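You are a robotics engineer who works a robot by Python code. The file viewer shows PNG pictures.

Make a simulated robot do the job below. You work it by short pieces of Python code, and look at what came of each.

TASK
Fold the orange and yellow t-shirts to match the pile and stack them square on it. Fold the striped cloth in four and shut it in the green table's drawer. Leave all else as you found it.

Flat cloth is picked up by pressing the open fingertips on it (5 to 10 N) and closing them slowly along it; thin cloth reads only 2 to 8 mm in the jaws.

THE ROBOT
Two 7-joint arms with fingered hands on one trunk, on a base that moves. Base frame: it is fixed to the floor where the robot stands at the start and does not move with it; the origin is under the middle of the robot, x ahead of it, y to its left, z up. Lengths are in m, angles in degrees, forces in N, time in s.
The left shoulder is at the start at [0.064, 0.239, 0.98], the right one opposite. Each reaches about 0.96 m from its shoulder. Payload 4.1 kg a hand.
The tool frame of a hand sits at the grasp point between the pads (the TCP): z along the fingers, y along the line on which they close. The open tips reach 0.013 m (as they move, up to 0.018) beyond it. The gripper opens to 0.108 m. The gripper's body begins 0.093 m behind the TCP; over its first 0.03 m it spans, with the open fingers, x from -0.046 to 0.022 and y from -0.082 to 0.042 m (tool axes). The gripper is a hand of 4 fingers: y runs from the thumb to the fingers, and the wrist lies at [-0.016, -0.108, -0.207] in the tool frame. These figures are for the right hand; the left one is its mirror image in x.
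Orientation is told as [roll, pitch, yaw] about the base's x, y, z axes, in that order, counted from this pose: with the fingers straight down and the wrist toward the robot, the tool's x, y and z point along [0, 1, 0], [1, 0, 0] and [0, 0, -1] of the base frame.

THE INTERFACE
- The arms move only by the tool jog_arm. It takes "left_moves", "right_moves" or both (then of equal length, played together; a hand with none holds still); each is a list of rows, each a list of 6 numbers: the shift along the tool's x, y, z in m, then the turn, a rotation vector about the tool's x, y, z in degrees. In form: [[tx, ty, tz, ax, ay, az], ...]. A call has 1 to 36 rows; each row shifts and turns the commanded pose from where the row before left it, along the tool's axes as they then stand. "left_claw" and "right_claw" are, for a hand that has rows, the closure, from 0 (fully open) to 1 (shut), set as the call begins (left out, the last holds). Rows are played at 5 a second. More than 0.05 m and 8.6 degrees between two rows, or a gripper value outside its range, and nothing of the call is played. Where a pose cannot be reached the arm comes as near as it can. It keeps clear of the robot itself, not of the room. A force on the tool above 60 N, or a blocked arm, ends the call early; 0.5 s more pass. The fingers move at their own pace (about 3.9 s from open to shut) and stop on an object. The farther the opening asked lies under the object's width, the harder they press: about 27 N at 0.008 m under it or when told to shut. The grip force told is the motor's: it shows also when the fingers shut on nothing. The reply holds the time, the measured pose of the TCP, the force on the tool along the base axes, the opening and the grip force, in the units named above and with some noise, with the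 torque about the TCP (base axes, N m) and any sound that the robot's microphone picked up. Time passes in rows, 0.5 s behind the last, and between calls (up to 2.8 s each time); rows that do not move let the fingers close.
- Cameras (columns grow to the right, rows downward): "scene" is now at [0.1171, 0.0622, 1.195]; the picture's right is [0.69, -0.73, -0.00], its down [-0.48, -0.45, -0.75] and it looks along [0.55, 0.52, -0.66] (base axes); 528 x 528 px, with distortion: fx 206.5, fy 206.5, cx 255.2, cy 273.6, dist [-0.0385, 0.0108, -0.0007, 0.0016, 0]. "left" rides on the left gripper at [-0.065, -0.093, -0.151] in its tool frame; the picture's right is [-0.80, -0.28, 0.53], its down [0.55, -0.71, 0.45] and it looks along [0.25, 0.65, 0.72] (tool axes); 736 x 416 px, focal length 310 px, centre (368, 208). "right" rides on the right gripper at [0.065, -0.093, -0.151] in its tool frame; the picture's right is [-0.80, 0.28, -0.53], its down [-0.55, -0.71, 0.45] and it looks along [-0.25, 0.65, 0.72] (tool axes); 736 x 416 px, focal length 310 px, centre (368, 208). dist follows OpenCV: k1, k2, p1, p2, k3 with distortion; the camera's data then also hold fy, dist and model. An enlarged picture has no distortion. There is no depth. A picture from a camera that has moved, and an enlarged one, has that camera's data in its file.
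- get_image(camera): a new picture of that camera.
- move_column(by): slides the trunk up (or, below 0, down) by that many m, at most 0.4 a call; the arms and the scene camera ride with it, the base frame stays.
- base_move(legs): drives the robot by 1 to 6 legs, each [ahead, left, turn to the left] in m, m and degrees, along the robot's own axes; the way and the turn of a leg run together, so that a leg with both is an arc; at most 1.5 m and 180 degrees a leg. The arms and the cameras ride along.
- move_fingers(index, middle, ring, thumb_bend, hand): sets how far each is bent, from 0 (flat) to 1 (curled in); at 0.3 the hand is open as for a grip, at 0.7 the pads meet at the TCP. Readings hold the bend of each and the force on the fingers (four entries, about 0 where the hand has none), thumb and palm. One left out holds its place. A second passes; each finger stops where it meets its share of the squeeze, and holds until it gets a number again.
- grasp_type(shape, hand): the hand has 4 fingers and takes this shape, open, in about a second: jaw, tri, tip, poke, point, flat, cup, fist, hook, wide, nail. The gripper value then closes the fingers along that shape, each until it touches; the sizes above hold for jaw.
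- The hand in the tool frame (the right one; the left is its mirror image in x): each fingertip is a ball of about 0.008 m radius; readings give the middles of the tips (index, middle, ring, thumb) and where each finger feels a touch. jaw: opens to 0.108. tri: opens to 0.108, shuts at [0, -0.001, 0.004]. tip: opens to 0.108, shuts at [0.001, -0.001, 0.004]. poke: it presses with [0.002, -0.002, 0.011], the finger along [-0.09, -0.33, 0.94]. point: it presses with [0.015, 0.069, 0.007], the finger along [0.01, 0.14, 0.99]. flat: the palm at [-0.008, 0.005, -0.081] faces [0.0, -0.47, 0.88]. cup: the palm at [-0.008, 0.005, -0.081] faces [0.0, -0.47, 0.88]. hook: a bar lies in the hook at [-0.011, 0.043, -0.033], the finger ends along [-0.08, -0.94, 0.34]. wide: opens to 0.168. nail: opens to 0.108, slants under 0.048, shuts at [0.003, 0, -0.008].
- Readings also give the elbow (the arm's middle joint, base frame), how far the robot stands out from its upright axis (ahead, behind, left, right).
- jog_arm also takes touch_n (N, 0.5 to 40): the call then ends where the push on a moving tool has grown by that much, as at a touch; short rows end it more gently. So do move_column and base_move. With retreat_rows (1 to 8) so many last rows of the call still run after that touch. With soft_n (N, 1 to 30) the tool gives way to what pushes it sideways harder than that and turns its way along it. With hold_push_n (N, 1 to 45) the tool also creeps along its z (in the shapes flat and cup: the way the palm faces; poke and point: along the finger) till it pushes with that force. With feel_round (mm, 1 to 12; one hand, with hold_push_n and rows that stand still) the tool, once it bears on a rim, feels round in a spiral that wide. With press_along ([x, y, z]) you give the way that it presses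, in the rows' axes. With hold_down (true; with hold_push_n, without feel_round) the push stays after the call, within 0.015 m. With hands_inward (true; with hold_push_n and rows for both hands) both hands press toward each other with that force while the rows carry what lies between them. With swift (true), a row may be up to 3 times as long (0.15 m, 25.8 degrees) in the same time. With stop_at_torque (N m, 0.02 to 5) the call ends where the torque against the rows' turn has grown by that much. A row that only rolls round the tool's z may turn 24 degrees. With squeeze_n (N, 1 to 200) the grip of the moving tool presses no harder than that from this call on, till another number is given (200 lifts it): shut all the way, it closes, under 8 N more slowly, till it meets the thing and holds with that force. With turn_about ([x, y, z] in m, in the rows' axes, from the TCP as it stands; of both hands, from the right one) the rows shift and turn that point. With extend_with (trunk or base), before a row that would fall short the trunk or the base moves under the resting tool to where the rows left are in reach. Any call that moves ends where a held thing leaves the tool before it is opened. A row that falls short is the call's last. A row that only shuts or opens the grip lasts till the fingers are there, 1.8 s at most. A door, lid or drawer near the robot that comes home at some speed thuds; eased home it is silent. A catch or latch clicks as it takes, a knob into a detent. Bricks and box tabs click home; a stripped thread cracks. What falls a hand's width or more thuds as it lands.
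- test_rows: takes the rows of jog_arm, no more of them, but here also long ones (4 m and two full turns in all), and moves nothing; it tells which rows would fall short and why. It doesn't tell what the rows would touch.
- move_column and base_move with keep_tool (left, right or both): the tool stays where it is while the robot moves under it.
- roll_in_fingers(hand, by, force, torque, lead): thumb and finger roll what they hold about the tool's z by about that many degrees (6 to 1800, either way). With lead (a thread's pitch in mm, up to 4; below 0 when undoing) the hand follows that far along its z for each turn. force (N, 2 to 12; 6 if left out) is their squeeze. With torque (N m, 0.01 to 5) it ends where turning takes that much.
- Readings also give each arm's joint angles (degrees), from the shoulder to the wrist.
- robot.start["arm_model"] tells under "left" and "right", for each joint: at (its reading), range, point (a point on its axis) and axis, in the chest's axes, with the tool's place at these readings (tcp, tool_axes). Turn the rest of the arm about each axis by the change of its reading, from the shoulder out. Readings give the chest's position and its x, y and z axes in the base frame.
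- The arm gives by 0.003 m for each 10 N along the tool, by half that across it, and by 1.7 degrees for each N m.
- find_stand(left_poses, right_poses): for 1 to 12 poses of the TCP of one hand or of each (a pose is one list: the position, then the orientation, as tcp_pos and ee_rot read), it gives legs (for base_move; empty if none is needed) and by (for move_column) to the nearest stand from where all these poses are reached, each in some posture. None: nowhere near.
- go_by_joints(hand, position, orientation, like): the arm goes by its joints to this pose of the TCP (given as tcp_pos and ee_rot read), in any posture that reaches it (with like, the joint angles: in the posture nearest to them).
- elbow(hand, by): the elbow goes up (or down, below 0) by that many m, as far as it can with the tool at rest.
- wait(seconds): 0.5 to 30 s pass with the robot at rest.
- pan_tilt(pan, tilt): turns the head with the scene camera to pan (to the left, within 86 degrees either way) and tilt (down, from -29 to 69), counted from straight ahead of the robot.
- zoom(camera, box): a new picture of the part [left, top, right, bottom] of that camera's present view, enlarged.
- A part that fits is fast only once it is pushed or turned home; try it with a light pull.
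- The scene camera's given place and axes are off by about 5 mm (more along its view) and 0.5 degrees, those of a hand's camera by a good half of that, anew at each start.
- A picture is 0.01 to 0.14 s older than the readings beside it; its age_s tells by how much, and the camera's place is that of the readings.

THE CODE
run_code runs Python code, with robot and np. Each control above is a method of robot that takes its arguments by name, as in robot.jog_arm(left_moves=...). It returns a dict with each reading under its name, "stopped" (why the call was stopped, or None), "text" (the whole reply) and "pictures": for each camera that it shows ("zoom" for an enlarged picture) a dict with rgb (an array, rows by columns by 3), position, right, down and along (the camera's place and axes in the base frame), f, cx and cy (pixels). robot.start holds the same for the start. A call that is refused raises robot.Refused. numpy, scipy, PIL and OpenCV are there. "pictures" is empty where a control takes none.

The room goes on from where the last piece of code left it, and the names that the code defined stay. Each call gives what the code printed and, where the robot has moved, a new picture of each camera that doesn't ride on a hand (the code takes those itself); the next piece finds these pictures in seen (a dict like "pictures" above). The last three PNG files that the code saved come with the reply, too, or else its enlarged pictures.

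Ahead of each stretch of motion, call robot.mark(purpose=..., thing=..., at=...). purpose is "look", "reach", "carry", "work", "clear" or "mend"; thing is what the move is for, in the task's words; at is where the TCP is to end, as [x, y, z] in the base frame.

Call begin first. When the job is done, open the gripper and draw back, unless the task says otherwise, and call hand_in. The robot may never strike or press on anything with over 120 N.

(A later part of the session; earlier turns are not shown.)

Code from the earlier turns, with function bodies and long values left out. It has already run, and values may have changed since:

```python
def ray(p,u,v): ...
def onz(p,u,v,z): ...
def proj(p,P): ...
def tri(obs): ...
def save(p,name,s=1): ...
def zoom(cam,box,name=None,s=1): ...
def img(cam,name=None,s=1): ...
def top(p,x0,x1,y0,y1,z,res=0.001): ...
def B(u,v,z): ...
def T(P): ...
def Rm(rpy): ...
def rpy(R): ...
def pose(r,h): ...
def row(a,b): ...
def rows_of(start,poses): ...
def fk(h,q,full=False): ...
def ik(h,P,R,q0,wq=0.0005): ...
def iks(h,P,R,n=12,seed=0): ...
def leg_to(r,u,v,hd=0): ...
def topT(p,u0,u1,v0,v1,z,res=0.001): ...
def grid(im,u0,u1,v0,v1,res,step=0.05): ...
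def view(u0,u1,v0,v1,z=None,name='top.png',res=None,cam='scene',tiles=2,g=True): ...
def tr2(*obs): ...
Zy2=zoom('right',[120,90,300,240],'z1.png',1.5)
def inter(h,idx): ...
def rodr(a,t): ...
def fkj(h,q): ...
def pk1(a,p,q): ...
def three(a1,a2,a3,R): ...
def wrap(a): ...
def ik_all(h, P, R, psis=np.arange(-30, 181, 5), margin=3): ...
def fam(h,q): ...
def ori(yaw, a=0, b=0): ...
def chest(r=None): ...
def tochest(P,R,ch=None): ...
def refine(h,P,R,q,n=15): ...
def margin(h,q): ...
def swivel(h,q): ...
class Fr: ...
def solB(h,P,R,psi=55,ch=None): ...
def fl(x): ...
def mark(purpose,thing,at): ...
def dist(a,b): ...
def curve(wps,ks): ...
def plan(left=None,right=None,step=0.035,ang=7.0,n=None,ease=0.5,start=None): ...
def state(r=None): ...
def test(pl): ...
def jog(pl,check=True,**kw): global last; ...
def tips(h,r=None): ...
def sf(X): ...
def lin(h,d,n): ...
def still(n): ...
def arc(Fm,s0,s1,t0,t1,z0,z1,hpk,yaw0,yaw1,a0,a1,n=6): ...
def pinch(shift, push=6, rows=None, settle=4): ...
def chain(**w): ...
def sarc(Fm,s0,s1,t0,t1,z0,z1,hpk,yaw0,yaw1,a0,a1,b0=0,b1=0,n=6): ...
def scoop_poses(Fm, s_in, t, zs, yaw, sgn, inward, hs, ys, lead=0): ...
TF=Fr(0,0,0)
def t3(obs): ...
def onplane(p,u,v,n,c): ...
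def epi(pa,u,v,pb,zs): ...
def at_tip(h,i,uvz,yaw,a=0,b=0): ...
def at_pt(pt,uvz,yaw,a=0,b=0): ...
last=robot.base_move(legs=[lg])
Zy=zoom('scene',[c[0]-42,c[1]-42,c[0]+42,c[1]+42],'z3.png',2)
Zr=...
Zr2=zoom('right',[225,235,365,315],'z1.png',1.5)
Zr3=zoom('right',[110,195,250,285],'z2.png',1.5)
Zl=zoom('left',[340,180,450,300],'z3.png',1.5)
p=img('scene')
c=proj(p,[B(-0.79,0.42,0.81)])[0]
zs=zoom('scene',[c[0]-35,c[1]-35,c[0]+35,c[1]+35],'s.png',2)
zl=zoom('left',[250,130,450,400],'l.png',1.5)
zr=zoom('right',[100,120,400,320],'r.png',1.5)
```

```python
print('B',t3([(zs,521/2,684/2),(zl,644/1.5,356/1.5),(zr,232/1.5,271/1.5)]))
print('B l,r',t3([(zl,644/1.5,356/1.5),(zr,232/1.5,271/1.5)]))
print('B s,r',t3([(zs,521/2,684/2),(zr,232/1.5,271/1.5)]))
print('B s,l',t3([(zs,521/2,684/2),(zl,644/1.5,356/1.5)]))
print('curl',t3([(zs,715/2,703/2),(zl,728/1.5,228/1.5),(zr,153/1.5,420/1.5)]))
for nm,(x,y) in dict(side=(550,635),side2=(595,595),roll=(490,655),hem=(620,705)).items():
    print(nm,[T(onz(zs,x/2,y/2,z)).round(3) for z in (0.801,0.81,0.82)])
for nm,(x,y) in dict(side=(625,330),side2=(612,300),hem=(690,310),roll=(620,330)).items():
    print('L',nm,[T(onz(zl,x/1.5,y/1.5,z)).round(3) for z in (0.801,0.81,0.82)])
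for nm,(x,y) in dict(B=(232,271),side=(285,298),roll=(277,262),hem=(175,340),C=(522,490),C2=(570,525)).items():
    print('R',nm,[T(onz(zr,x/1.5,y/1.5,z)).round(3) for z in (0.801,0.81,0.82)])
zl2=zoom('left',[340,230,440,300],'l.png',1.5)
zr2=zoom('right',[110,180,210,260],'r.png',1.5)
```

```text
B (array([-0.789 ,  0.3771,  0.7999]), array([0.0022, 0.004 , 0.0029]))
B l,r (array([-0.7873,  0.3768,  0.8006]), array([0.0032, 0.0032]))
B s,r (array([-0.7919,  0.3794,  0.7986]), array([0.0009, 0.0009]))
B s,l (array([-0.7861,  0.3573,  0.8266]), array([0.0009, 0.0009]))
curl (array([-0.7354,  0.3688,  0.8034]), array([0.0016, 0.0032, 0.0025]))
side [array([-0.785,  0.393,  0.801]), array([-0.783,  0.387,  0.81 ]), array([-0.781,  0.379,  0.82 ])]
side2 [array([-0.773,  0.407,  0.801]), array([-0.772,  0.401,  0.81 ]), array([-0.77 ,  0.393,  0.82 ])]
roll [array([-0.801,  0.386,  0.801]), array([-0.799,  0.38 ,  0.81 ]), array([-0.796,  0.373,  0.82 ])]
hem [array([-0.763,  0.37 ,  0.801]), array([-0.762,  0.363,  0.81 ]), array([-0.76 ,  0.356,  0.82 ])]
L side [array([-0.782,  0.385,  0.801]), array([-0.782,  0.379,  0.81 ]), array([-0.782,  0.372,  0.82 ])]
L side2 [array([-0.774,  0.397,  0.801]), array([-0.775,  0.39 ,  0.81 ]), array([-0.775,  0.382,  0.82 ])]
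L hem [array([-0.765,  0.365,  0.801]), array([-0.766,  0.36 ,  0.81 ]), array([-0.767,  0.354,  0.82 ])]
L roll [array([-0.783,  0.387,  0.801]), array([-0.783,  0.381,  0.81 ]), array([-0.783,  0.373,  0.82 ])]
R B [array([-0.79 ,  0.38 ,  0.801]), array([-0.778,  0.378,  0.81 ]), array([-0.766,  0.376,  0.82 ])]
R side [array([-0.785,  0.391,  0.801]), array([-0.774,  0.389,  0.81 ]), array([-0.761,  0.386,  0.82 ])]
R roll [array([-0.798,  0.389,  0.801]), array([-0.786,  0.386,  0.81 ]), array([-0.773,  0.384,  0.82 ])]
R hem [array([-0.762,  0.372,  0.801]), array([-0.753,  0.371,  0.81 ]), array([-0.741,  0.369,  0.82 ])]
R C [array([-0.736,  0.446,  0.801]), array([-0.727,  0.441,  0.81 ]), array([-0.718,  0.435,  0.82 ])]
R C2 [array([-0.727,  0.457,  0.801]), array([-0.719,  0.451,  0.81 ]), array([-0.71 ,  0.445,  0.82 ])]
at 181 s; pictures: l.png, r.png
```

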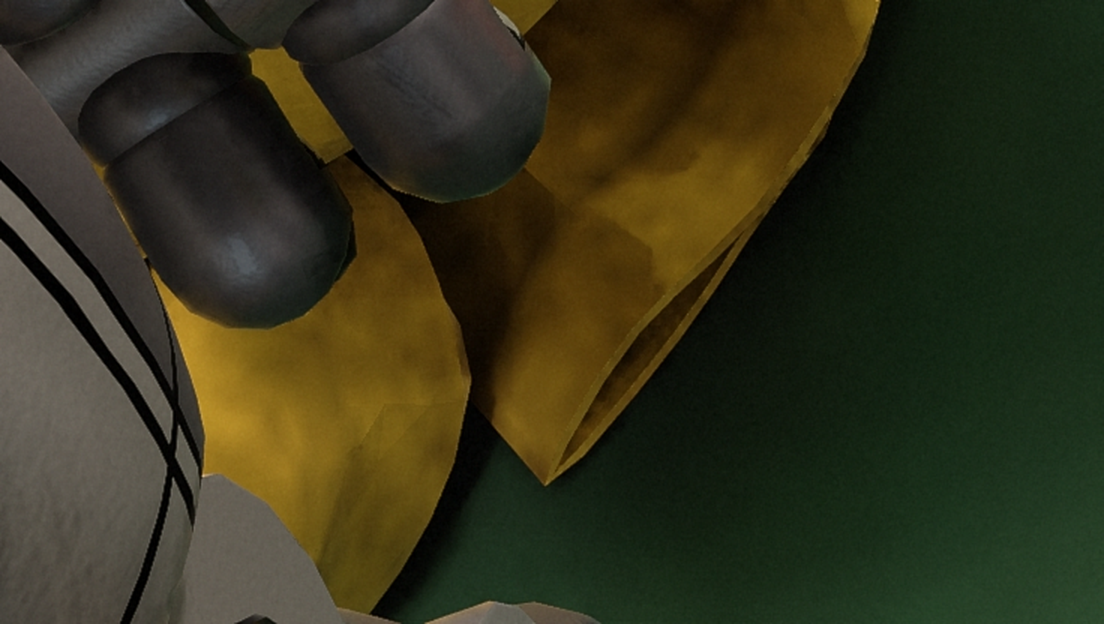

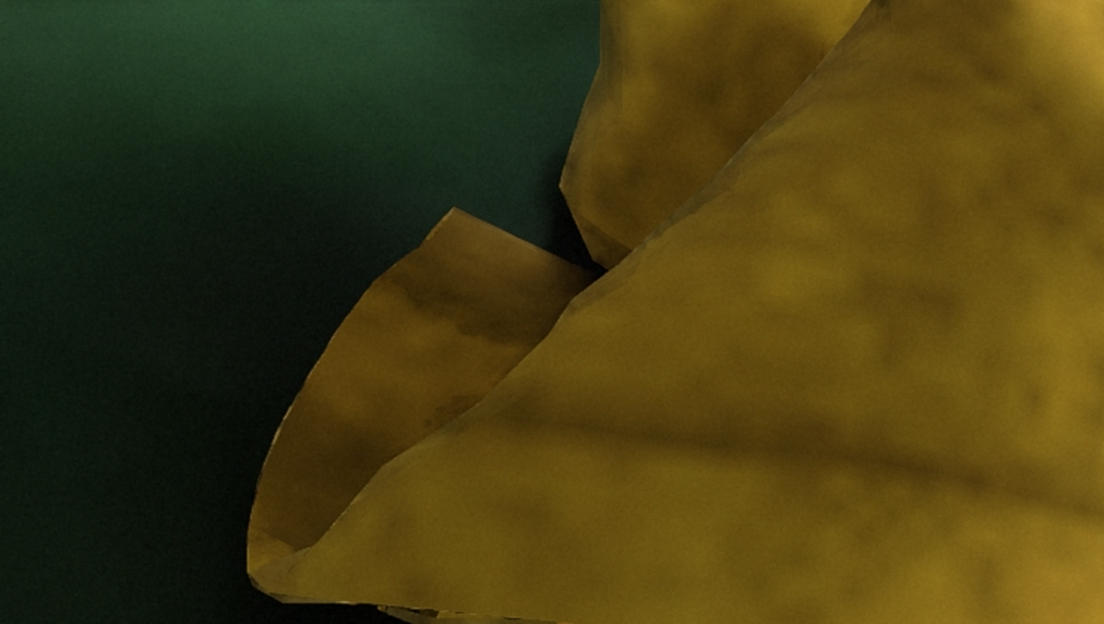

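```python
w=[TF.pose(-0.787,0.356,0.834,-35,0),TF.pose(-0.7765,0.3725,0.826,-35,0),TF.pose(-0.7755,0.374,0.8175,-35,0)]
mark('reach','yellow t-shirt',w[-1])
jog(plan(left=w,step=0.012))
pinch({'left':0.011})
print(tips('left').round(4))
zl=zoom('left',[250,130,450,400],'l.png',1.5)
zr=zoom('right',[100,120,400,320],'r.png',1.5)
p=img('scene'); c=proj(p,[B(-0.79,0.42,0.81)])[0]
zs=zoom('scene',[c[0]-35,c[1]-35,c[0]+35,c[1]+35],'s.png',2)
```

```text
7 rows: ok
L uvz [-0.7757  0.374   0.8177] yaw -35 a 0 F [0.3, -2.5, 0.0] w 0.0293 gf 0.0 ff [0.0, 0.1, 0.1, 0.0, 0.0, 0.1] q [41, 44, -70, 101, 29, -46, 42]
R uvz [-0.6753  0.4751  0.8853] yaw 62 a -28 F [-0.5, 0.8, 0.7] w 0.0329 gf 0.0 ff [0.0, 0.0, 0.0, 0.1, 0.1, 0.1] q [39, 21, -39, 81, 70, -37, -32]
t 182.3 stopped None {"left joints allow a turn about the tool's z of": [30.0, -130.0]} chest z 1.299
L uvz [-0.775   0.3742  0.8136] yaw -35 a -0 F [0.4, -0.4, 5.9] w 0.0298 gf 0.0 ff [0.0, 0.0, 0.0, 0.1, 0.0, 0.0] q [40, 43, -70, 101, 28, -46, 42]
R uvz [-0.6751  0.4749  0.8854] yaw 62 a -28 F [-0.5, 0.8, 0.7] w 0.0329 gf 0.1 ff [0.0, 0.0, 0.1, 0.0, 0.0, 0.1] q [39, 21, -39, 81, 70, -37, -33]
t 183.7 stopped None {'left_mean force': [0.66, -1.0, 3.35], 'right_mean force': [-0.51, 0.79, 0.74], "left joints allow a turn about the tool's z of": [30.0, -140.0]} chest z 1.2991
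L uvz [-0.7691  0.3834  0.8136] yaw -35 a -0 F [-0.2, -0.8, 6.8] w 0.0 gf 26.7 ff [0.1, 0.0, 0.0, 0.0, 0.0, 0.1] q [41, 42, -70, 99, 29, -46, 42]
R uvz [-0.6753  0.4747  0.8855] yaw 62 a -28 F [-0.5, 0.7, 0.7] w 0.0329 gf 0.0 ff [0.0, 0.1, 0.0, 0.0, 0.0, 0.1] q [39, 21, -39, 81, 70, -37, -33]
t 185.8 stopped None {'left_mean force': [1.3, 0.11, 6.05], 'right_mean force': [-0.55, 0.78, 0.72], "left joints allow a turn about the tool's z of": [30.0, -140.0]} chest z 1.2991
[[-0.7584  0.3809  0.8087]
 [-0.7792  0.3877  0.8109]
 [-0.7916  0.3994  0.8138]
 [-0.7673  0.381   0.8102]]
at 186 s; pictures: scene, l.png, r.png, s.png
```

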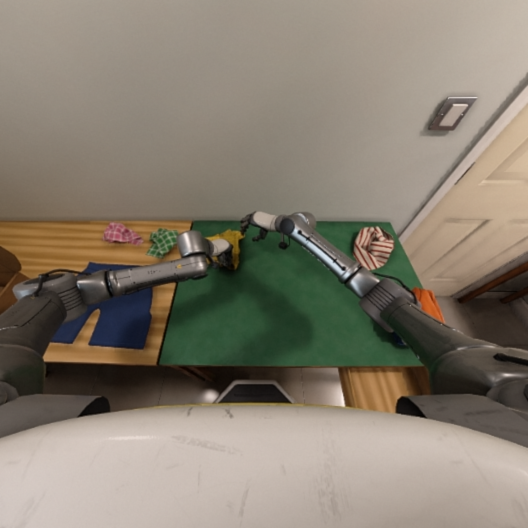

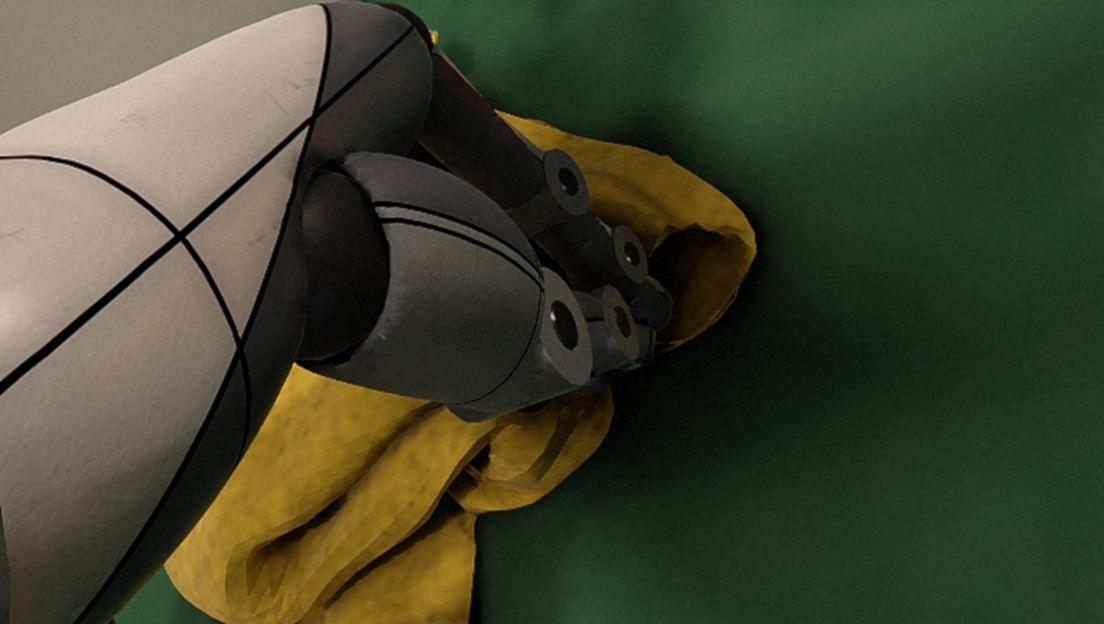

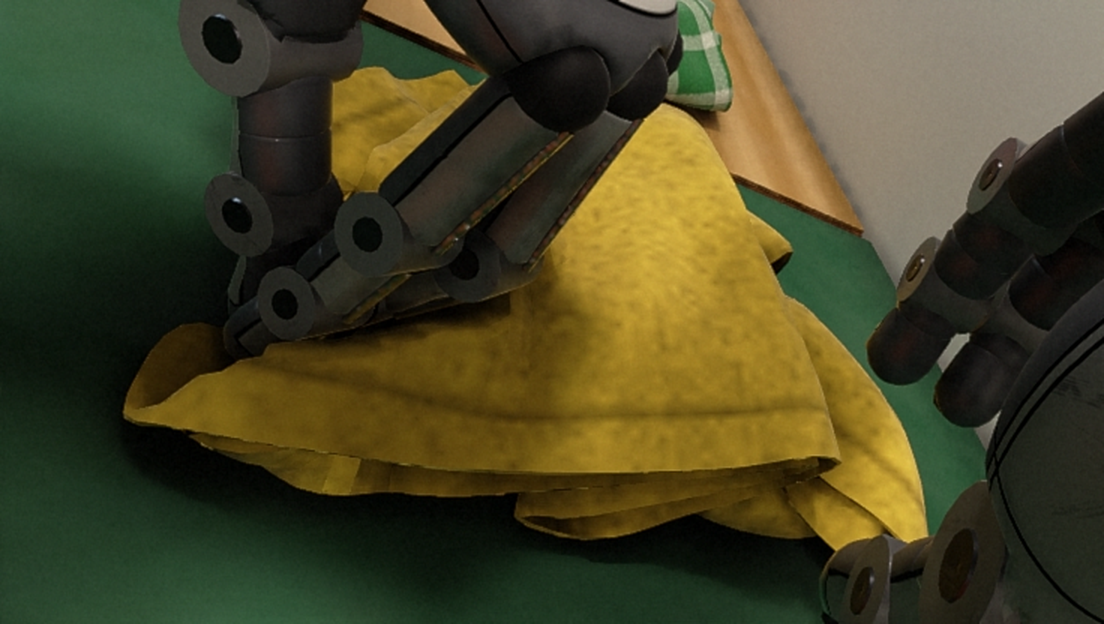

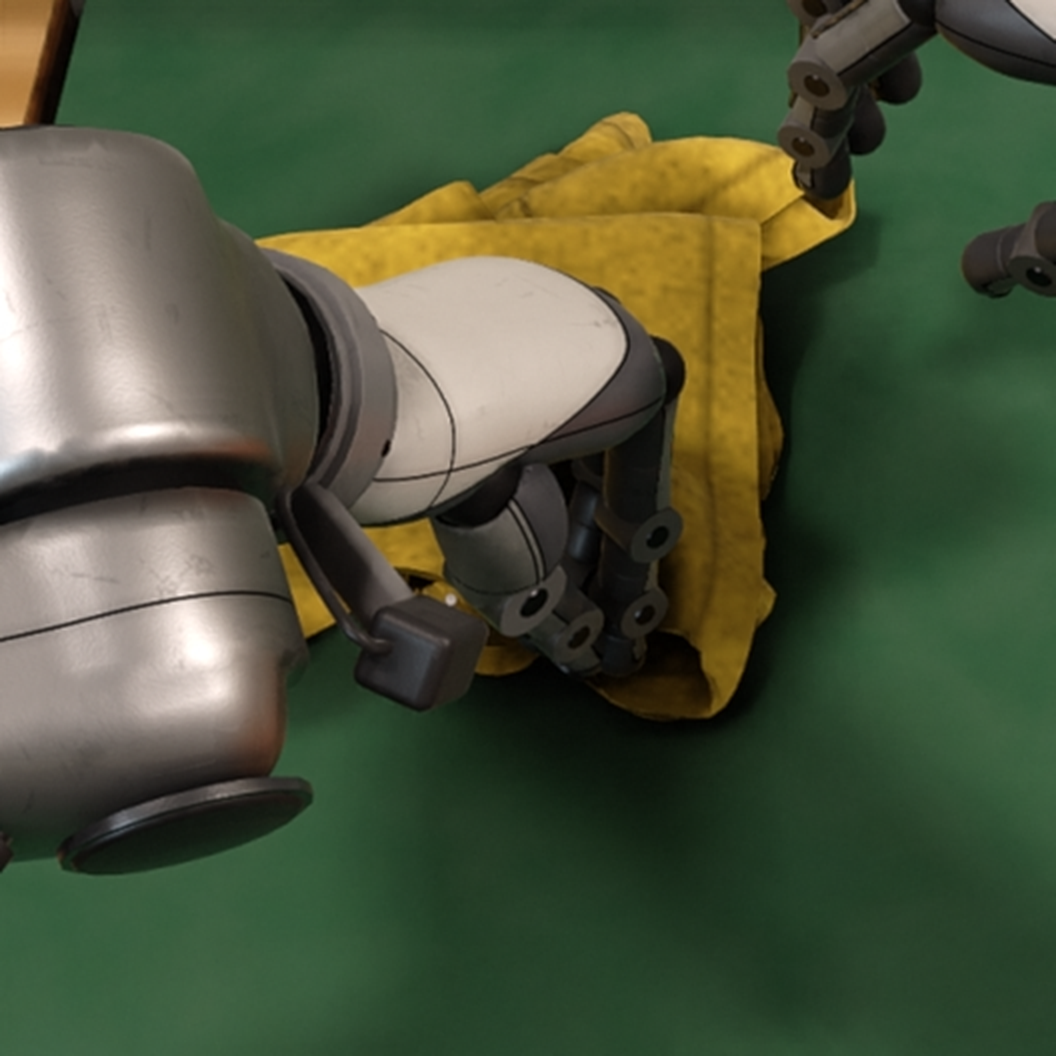

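```python
w=[TF.pose(-0.777,0.380,0.845,-35,0),TF.pose(-0.795,0.395,0.90,-35,0)]
mark('work','yellow t-shirt',w[-1])
jog(plan(left=w,step=0.02))
zr=img('right','r.png',1.5)
p=img('scene'); c=proj(p,[B(-0.79,0.42,0.84)])[0]
zs=zoom('scene',[c[0]-40,c[1]-40,c[0]+40,c[1]+40],'s.png',2)
```

```text
6 rows: ok
L uvz [-0.7944  0.3951  0.8963] yaw -35 a 0 F [1.1, -2.0, 0.9] w 0.0 gf 3.0 ff [0.1, 0.0, 0.0, 0.0, 0.1, 0.1] q [47, 50, -67, 108, 39, -50, 40]
R uvz [-0.6754  0.4753  0.8852] yaw 62 a -28 F [0.8, 0.5, 0.6] w 0.0329 gf 0.0 ff [0.0, 0.1, 0.0, 0.0, 0.1, 0.1] q [39, 21, -39, 81, 70, -37, -32]
t 187.6 stopped None {"left joints allow a turn about the tool's z of": [200.0, -90.0]} chest z 1.299
at 188 s; pictures: scene, r.png, s.png
```

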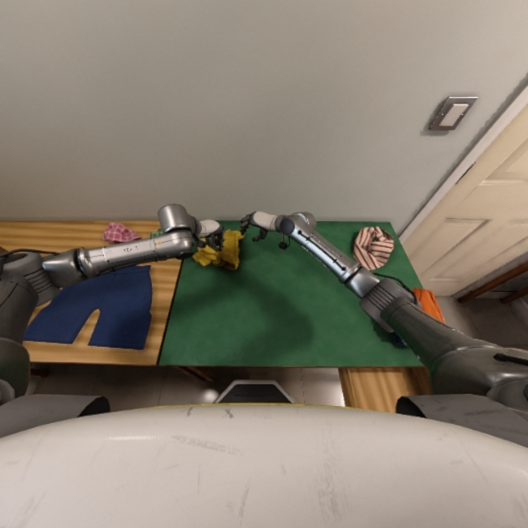

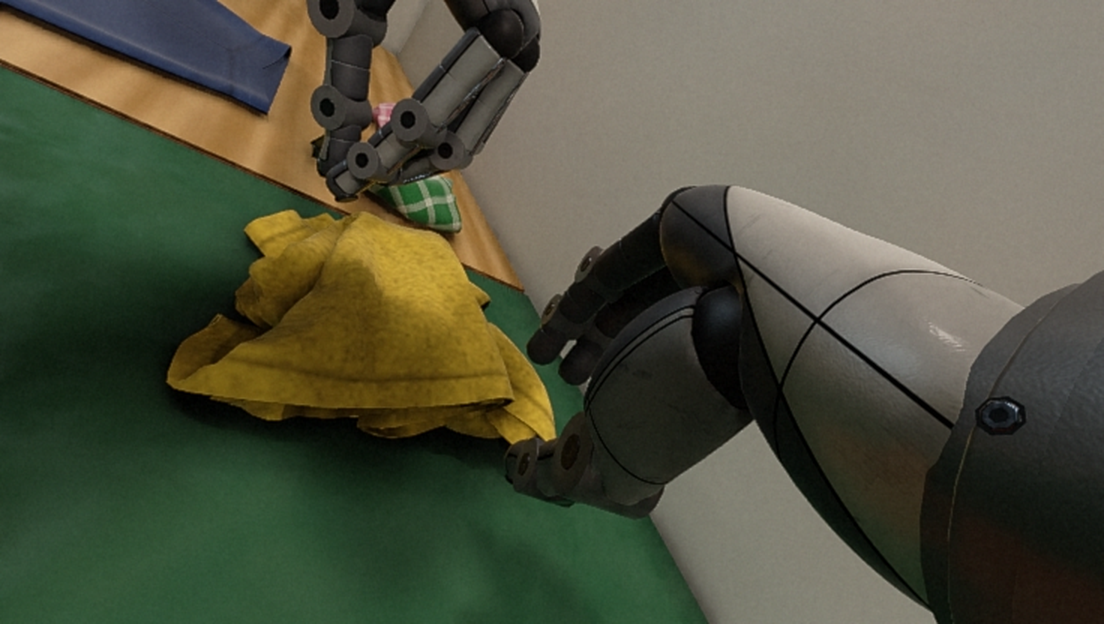

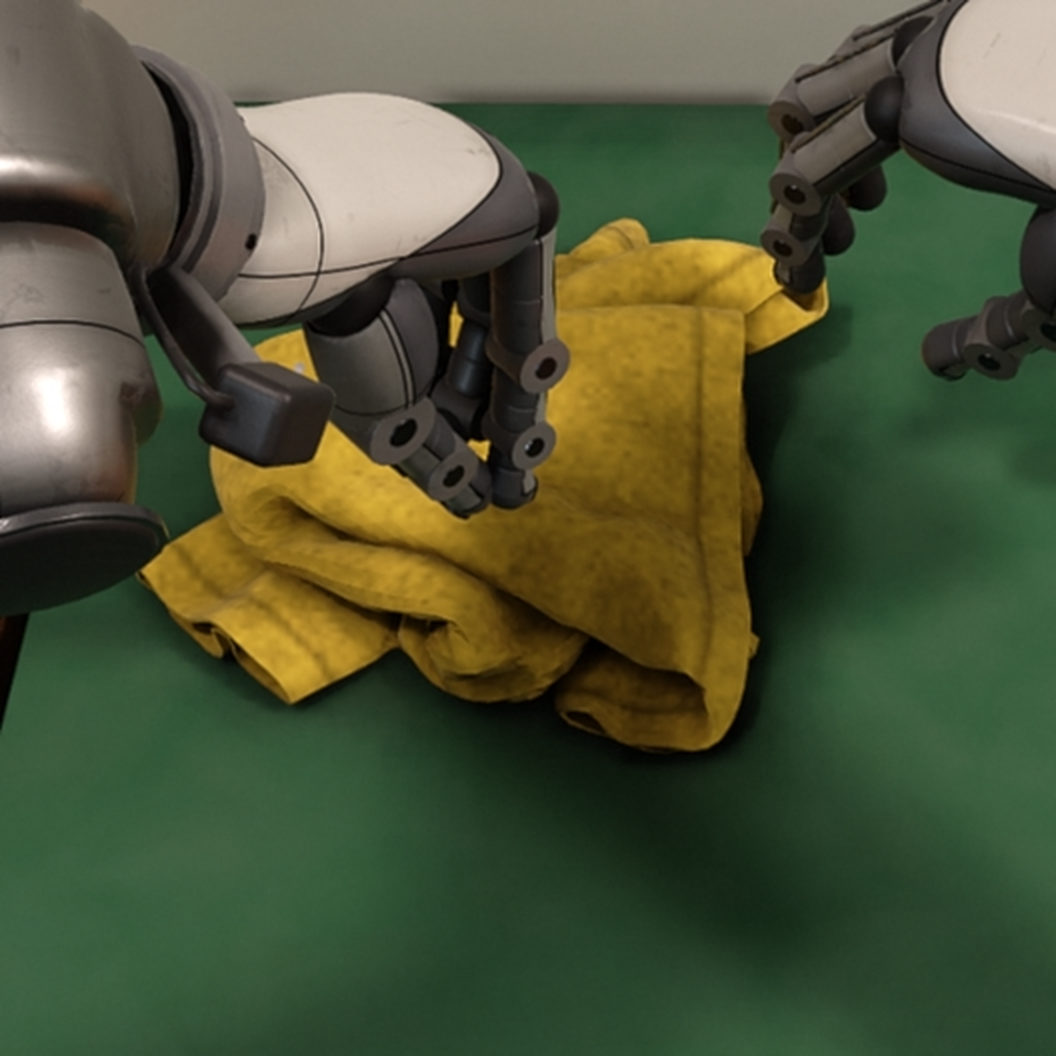

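```python
p=img('scene'); c=proj(p,[B(-0.765,0.38,0.81)])[0]
zs=zoom('scene',[c[0]-14,c[1]-14,c[0]+14,c[1]+14],'s.png',2)
pl_=img('left'); c=proj(pl_,[B(-0.765,0.38,0.81)])[0];print(c)
zl=zoom('left',[c[0]-80,c[1]-45,c[0]+80,c[1]+45],'l.png',1.5)
zr=zoom('right',[95,180,235,290],'r.png',1.5)
```

```text
[462.5588 279.0084]
at 188 s; pictures: s.png, l.png, r.png
```

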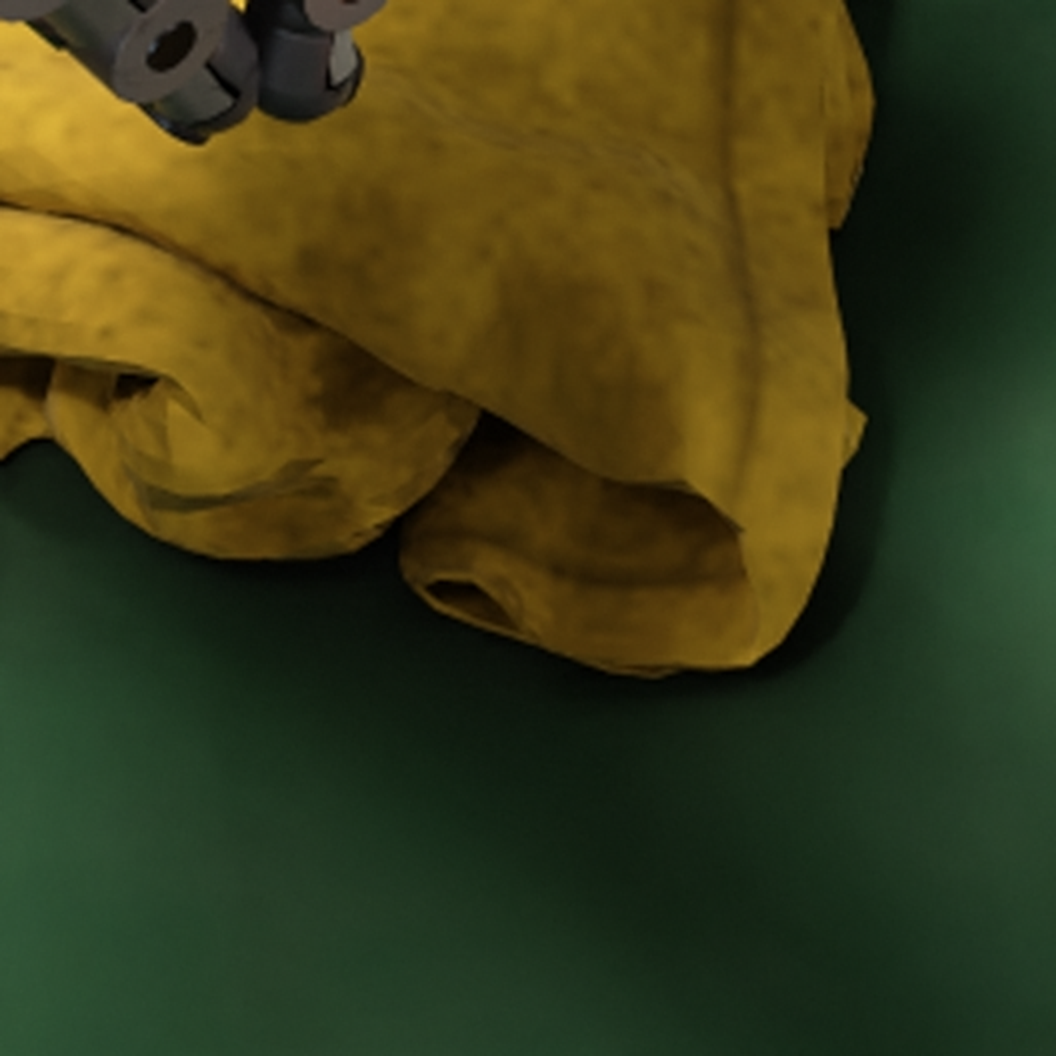

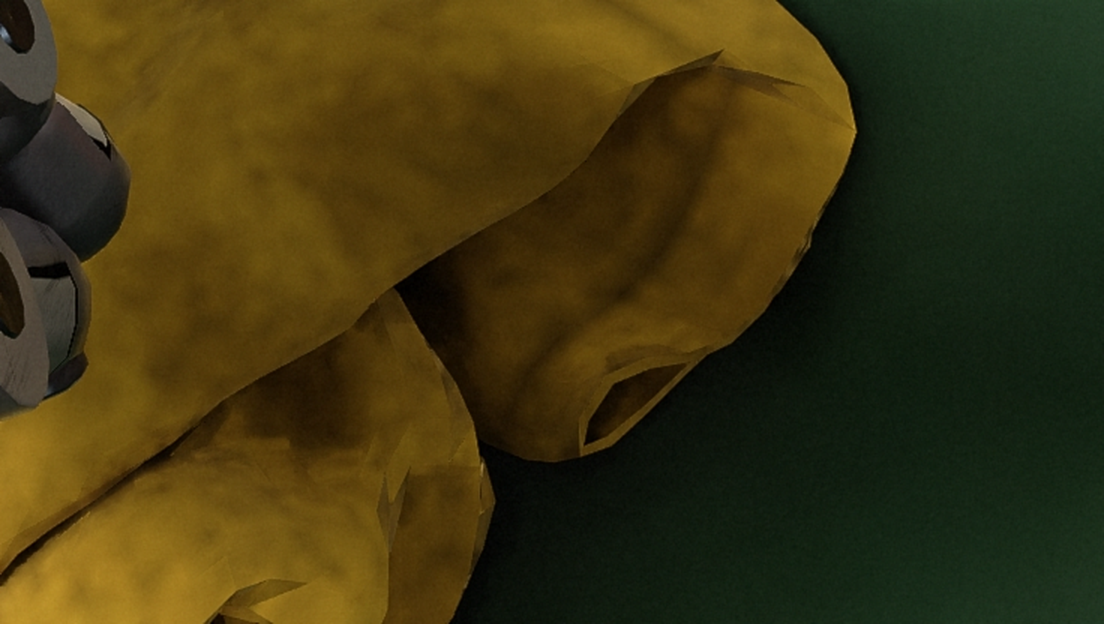

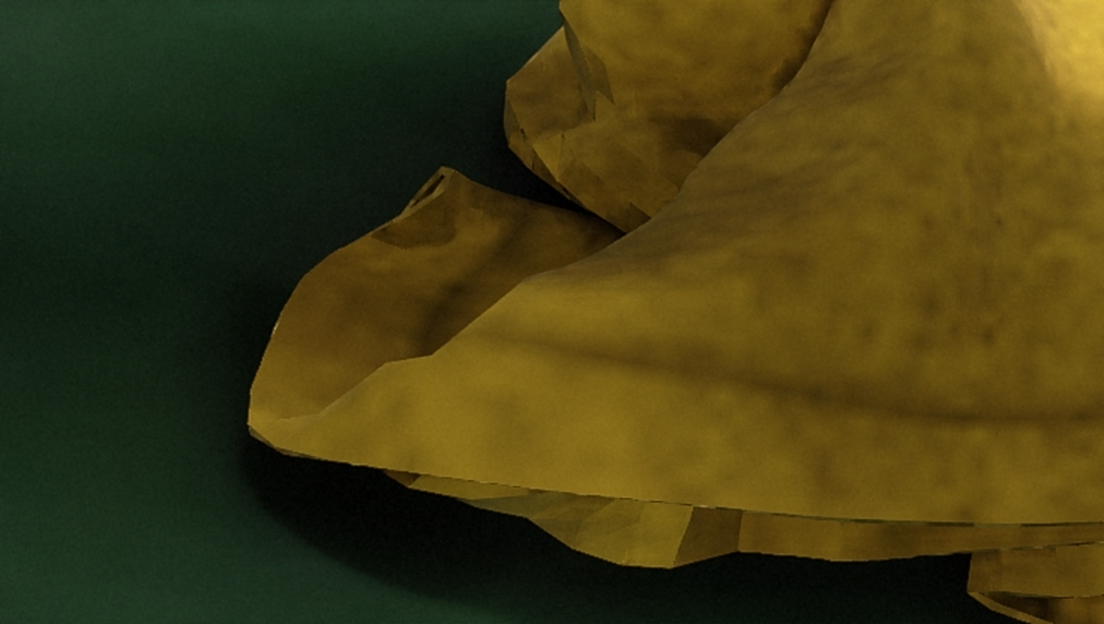

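```python
print('tip',t3([(zs,425/2,585/2),(zl,585/1.5,450/1.5),(zr,443/1.5,168/1.5)]))
print('curl',t3([(zs,755/2,662/2),(zl,856/1.5,130/1.5),(zr,248/1.5,428/1.5)]))
print('over1',t3([(zs,688/2,483/2),(zl,640/1.5,82/1.5),(zr,432/1.5,355/1.5)]))
print('over2',t3([(zs,590/2,472/2),(zl,570/1.5,175/1.5),(zr,525/1.5,282/1.5)]))
for nm,(x,y) in dict(e1=(730,343),e2=(808,245),side=(480,445),side2=(550,462),deep=(420,290)).items():
    print('L',nm,[T(onz(zl,x/1.5,y/1.5,z)).round(3) for z in (0.801,0.81)])
p=img('scene'); c=proj(p,[B(-0.77,0.57,0.81)])[0]
zc=zoom('scene',[c[0]-18,c[1]-18,c[0]+18,c[1]+18],'s.png',2)
zr3=zoom('right',[290,170,400,310],'r.png',1.5)
zl3=img('left','l.png',1.5)
```

```text
tip (array([-0.779 ,  0.375 ,  0.8062]), array([0.002 , 0.0036, 0.003 ]))
curl (array([-0.7334,  0.3636,  0.8045]), array([0.0017, 0.0031, 0.0027]))
over1 (array([-0.7403,  0.3805,  0.8171]), array([0.0051, 0.002 , 0.0036]))
over2 (array([-0.7539,  0.3853,  0.8158]), array([0.0045, 0.0037, 0.0019]))
L e1 [array([-0.759,  0.365,  0.801]), array([-0.76 ,  0.361,  0.81 ])]
L e2 [array([-0.745,  0.361,  0.801]), array([-0.747,  0.359,  0.81 ])]
L side [array([-0.782,  0.385,  0.801]), array([-0.782,  0.381,  0.81 ])]
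L side2 [array([-0.78 ,  0.377,  0.801]), array([-0.78 ,  0.373,  0.81 ])]
L deep [array([-0.768,  0.4  ,  0.801]), array([-0.769,  0.396,  0.81 ])]
at 188 s; pictures: s.png, r.png, l.png
```

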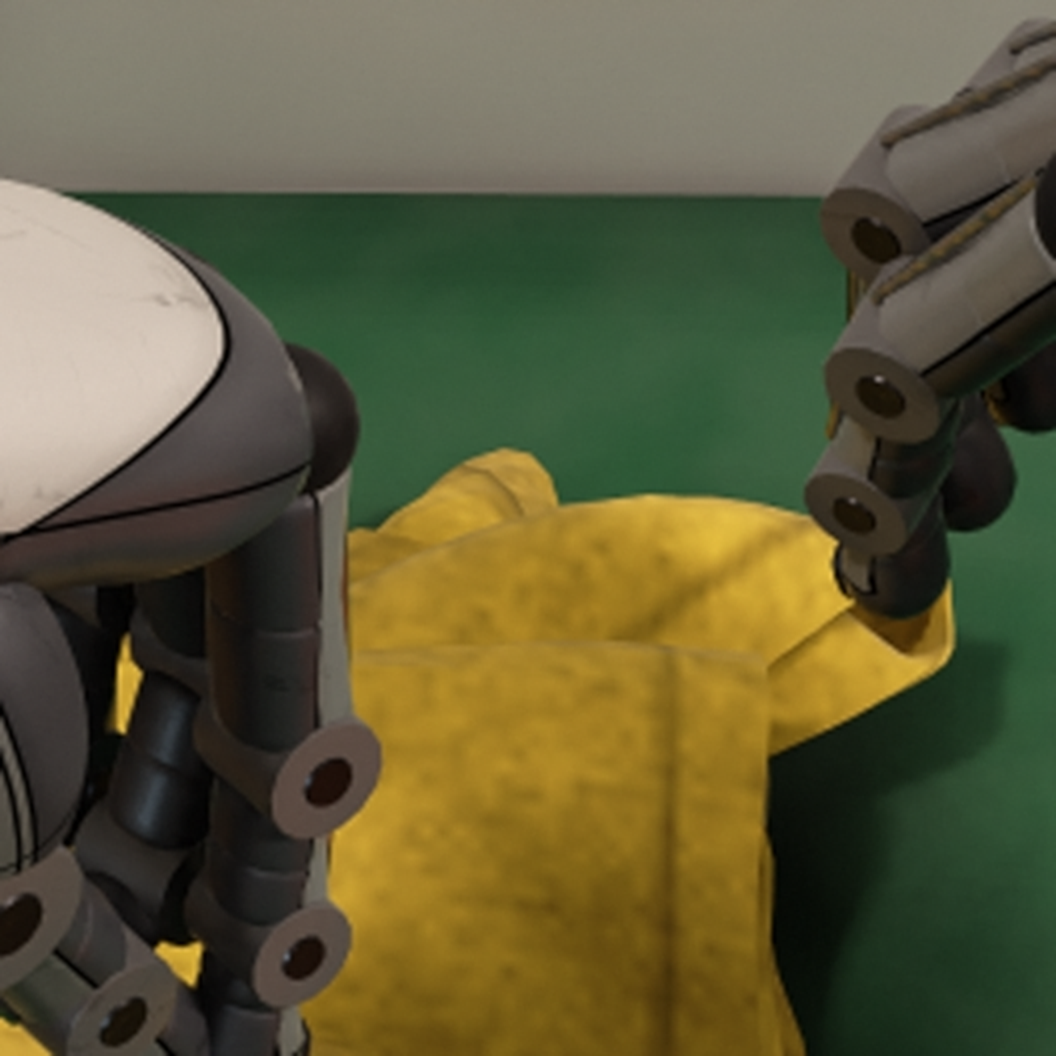

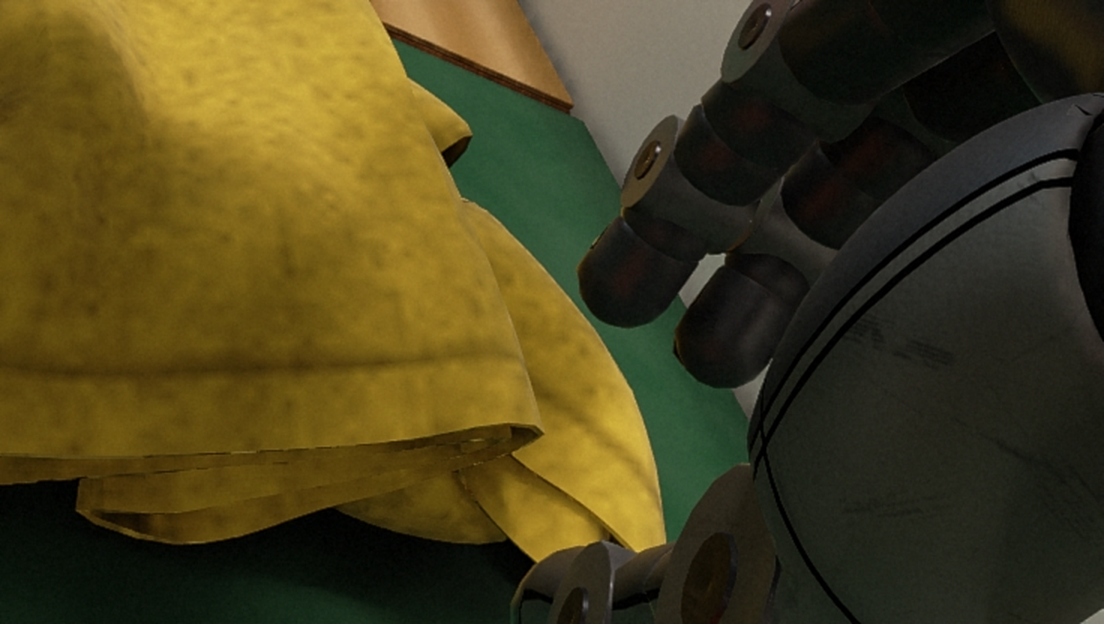

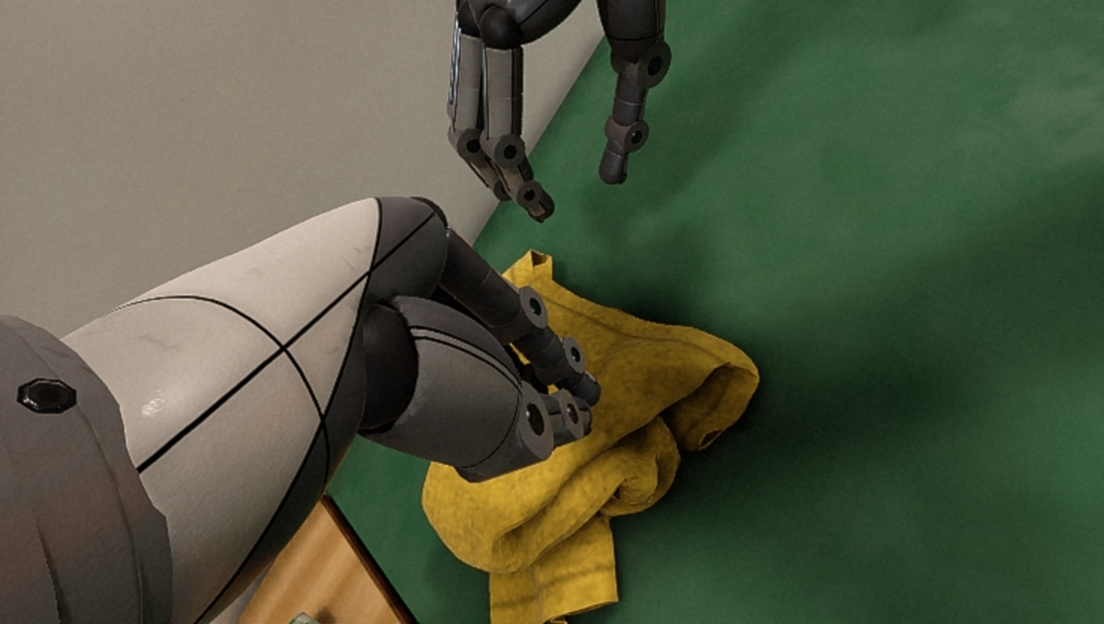

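```python
w=[TF.pose(-0.790,0.378,0.868,-70,0),TF.pose(-0.781,0.3745,0.836,-88,0),TF.pose(-0.773,0.375,0.825,-88,0),TF.pose(-0.771,0.375,0.8175,-88,0)]
mark('mend','yellow t-shirt',w[-1])
jog(plan(left=w,step=0.012),left_claw=0.68)
print(tips('left').round(4))
p=img('scene'); c=proj(p,[B(-0.765,0.38,0.81)])[0]
zs=zoom('scene',[c[0]-18,c[1]-18,c[0]+18,c[1]+18],'s.png',2)
pl_=img('left'); c=proj(pl_,[B(-0.765,0.38,0.81)])[0];print(c)
zl=zoom('left',[c[0]-120,c[1]-70,c[0]+120,c[1]+70],'l.png',1.5)
zr=zoom('right',[75,170,255,290],'r.png',1.5)
```

```text
11 rows: ok
L uvz [-0.7715  0.3749  0.8177] yaw -88 a 0 F [0.1, -0.4, 0.2] w 0.0358 gf 0.0 ff [0.1, 0.1, 0.0, 0.0, 0.1, 0.0] q [58, 44, -78, 87, 99, -41, -47]
R uvz [-0.6752  0.4751  0.8852] yaw 62 a -28 F [0.4, 1.0, 0.3] w 0.0329 gf 0.1 ff [0.1, 0.0, 0.1, 0.1, 0.1, 0.0] q [39, 21, -39, 81, 70, -37, -33]
t 190.5 stopped None {"left joints allow a turn about the tool's z of": [120.0, -10.0]} chest z 1.3
[[-0.7467  0.3663  0.814 ]
 [-0.7468  0.3858  0.8134]
 [-0.7479  0.4037  0.8179]
 [-0.7972  0.3757  0.8147]]
[370.1429 268.0878]
at 191 s; pictures: scene, s.png, l.png, r.png
```

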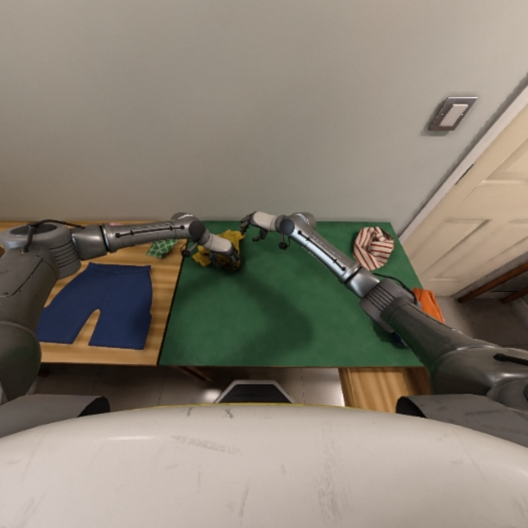

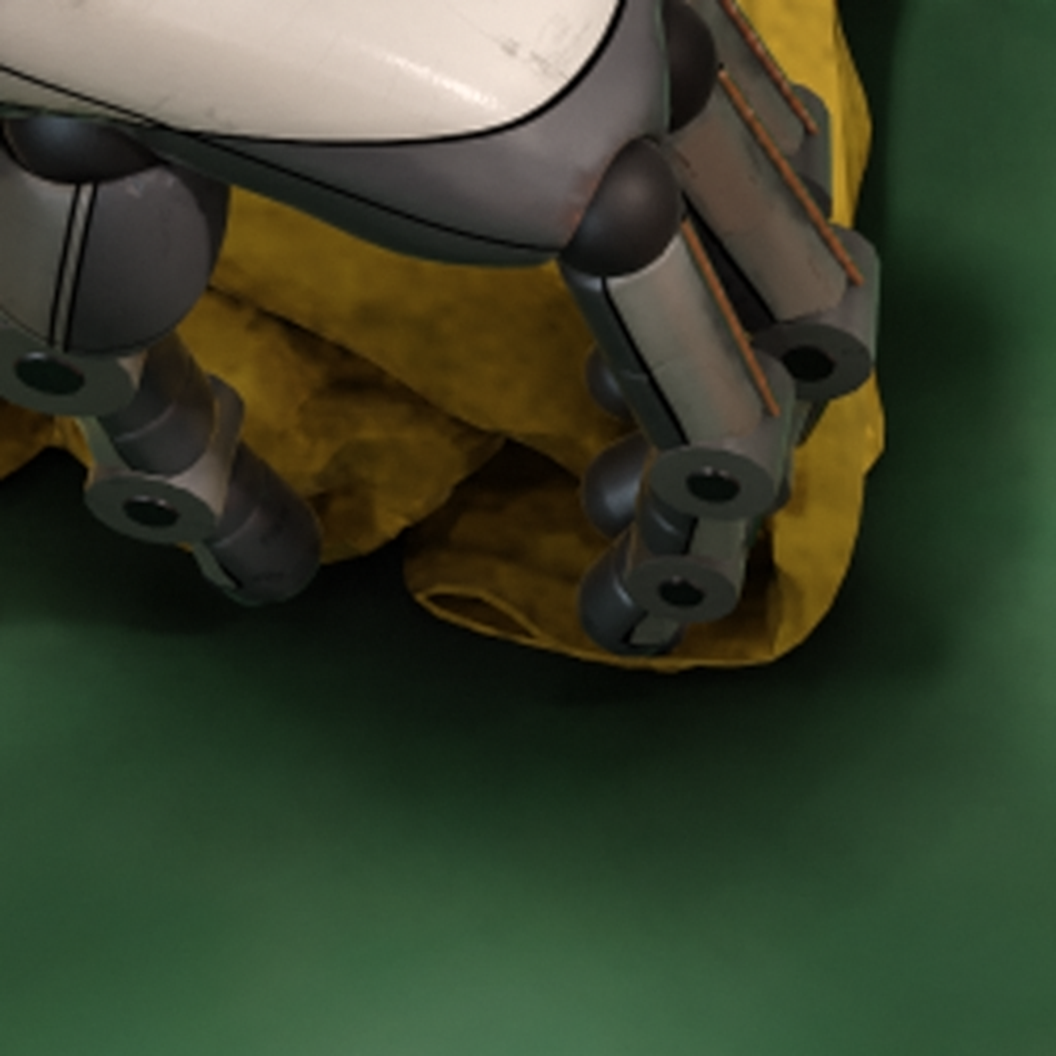

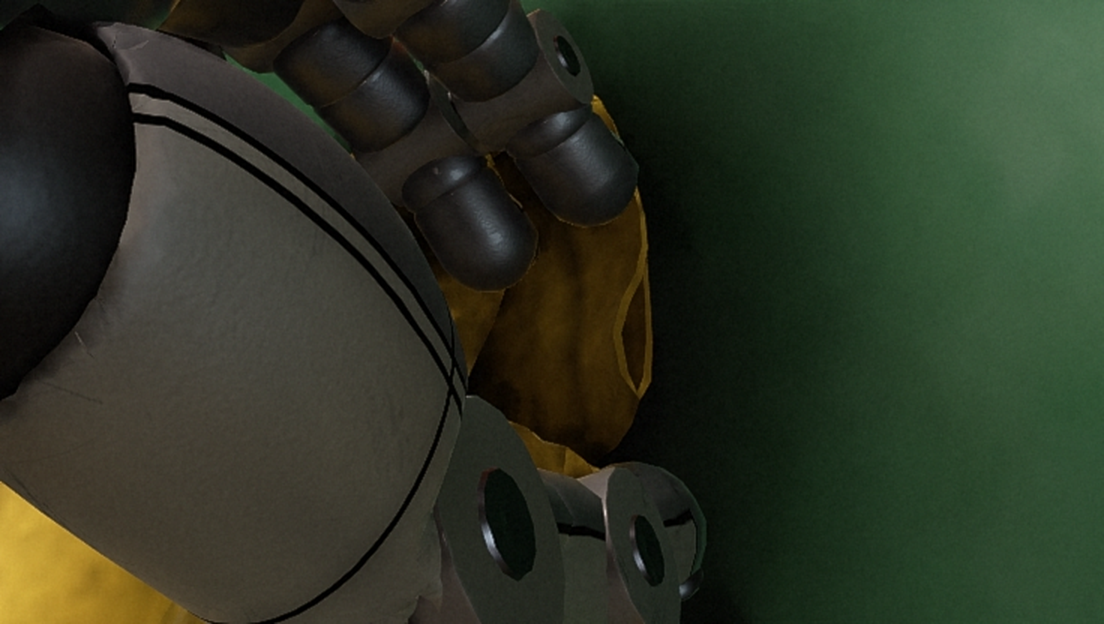

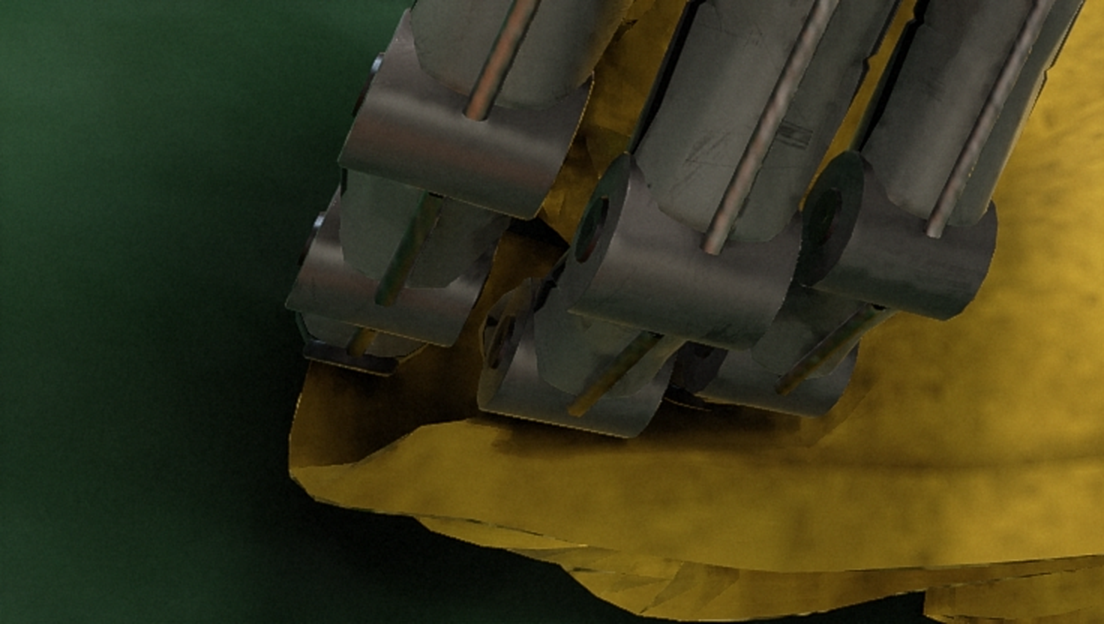

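```python
pinch({'left':0.013},push=7)
print(tips('left').round(4))
p=img('scene'); c=proj(p,[B(-0.765,0.38,0.81)])[0]
zs=zoom('scene',[c[0]-18,c[1]-18,c[0]+18,c[1]+18],'s.png',2)
pl_=img('left'); c=proj(pl_,[B(-0.765,0.38,0.81)])[0];print(c)
zl=zoom('left',[c[0]-120,c[1]-90,c[0]+120,c[1]+50],'l.png',1.5)
```

```text
L uvz [-0.771   0.3753  0.8138] yaw -88 a -0 F [-0.2, -1.0, 6.7] w 0.036 gf 0.1 ff [0.0, 0.1, 0.1, 0.0, 0.0, 0.0] q [57, 43, -78, 87, 99, -41, -48]
R uvz [-0.6751  0.4748  0.8856] yaw 62 a -28 F [0.4, 0.9, 0.3] w 0.0329 gf 0.1 ff [0.1, 0.0, 0.1, 0.1, 0.0, 0.0] q [39, 21, -39, 81, 70, -37, -33]
t 192.2 stopped None {'left_mean force': [-0.02, -1.26, 4.12], 'right_mean force': [0.43, 0.95, 0.28], "left joints allow a turn about the tool's z of": [120.0, -10.0]} chest z 1.3001
L uvz [-0.7577  0.3759  0.8134] yaw -88 a 0 F [1.1, 0.4, 6.2] w 0.0 gf 26.9 ff [0.0, 0.1, 0.1, 0.1, 0.0, 0.0] q [58, 42, -79, 87, 97, -41, -46]
R uvz [-0.6751  0.4752  0.8852] yaw 62 a -28 F [0.5, 1.1, 0.2] w 0.0329 gf 0.1 ff [0.0, 0.0, 0.0, 0.0, 0.0, 0.1] q [39, 21, -39, 80, 70, -37, -33]
t 194.6 stopped None {'left_mean force': [2.22, 0.47, 7.07], 'right_mean force': [0.45, 0.96, 0.28], "left joints allow a turn about the tool's z of": [100.0, -10.0]} chest z 1.3
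[[-0.7541  0.3649  0.8089]
 [-0.7605  0.3861  0.8116]
 [-0.7576  0.4021  0.8141]
 [-0.7596  0.3742  0.8101]]
[373.5328 285.0457]
at 195 s; pictures: scene, s.png, l.png
```

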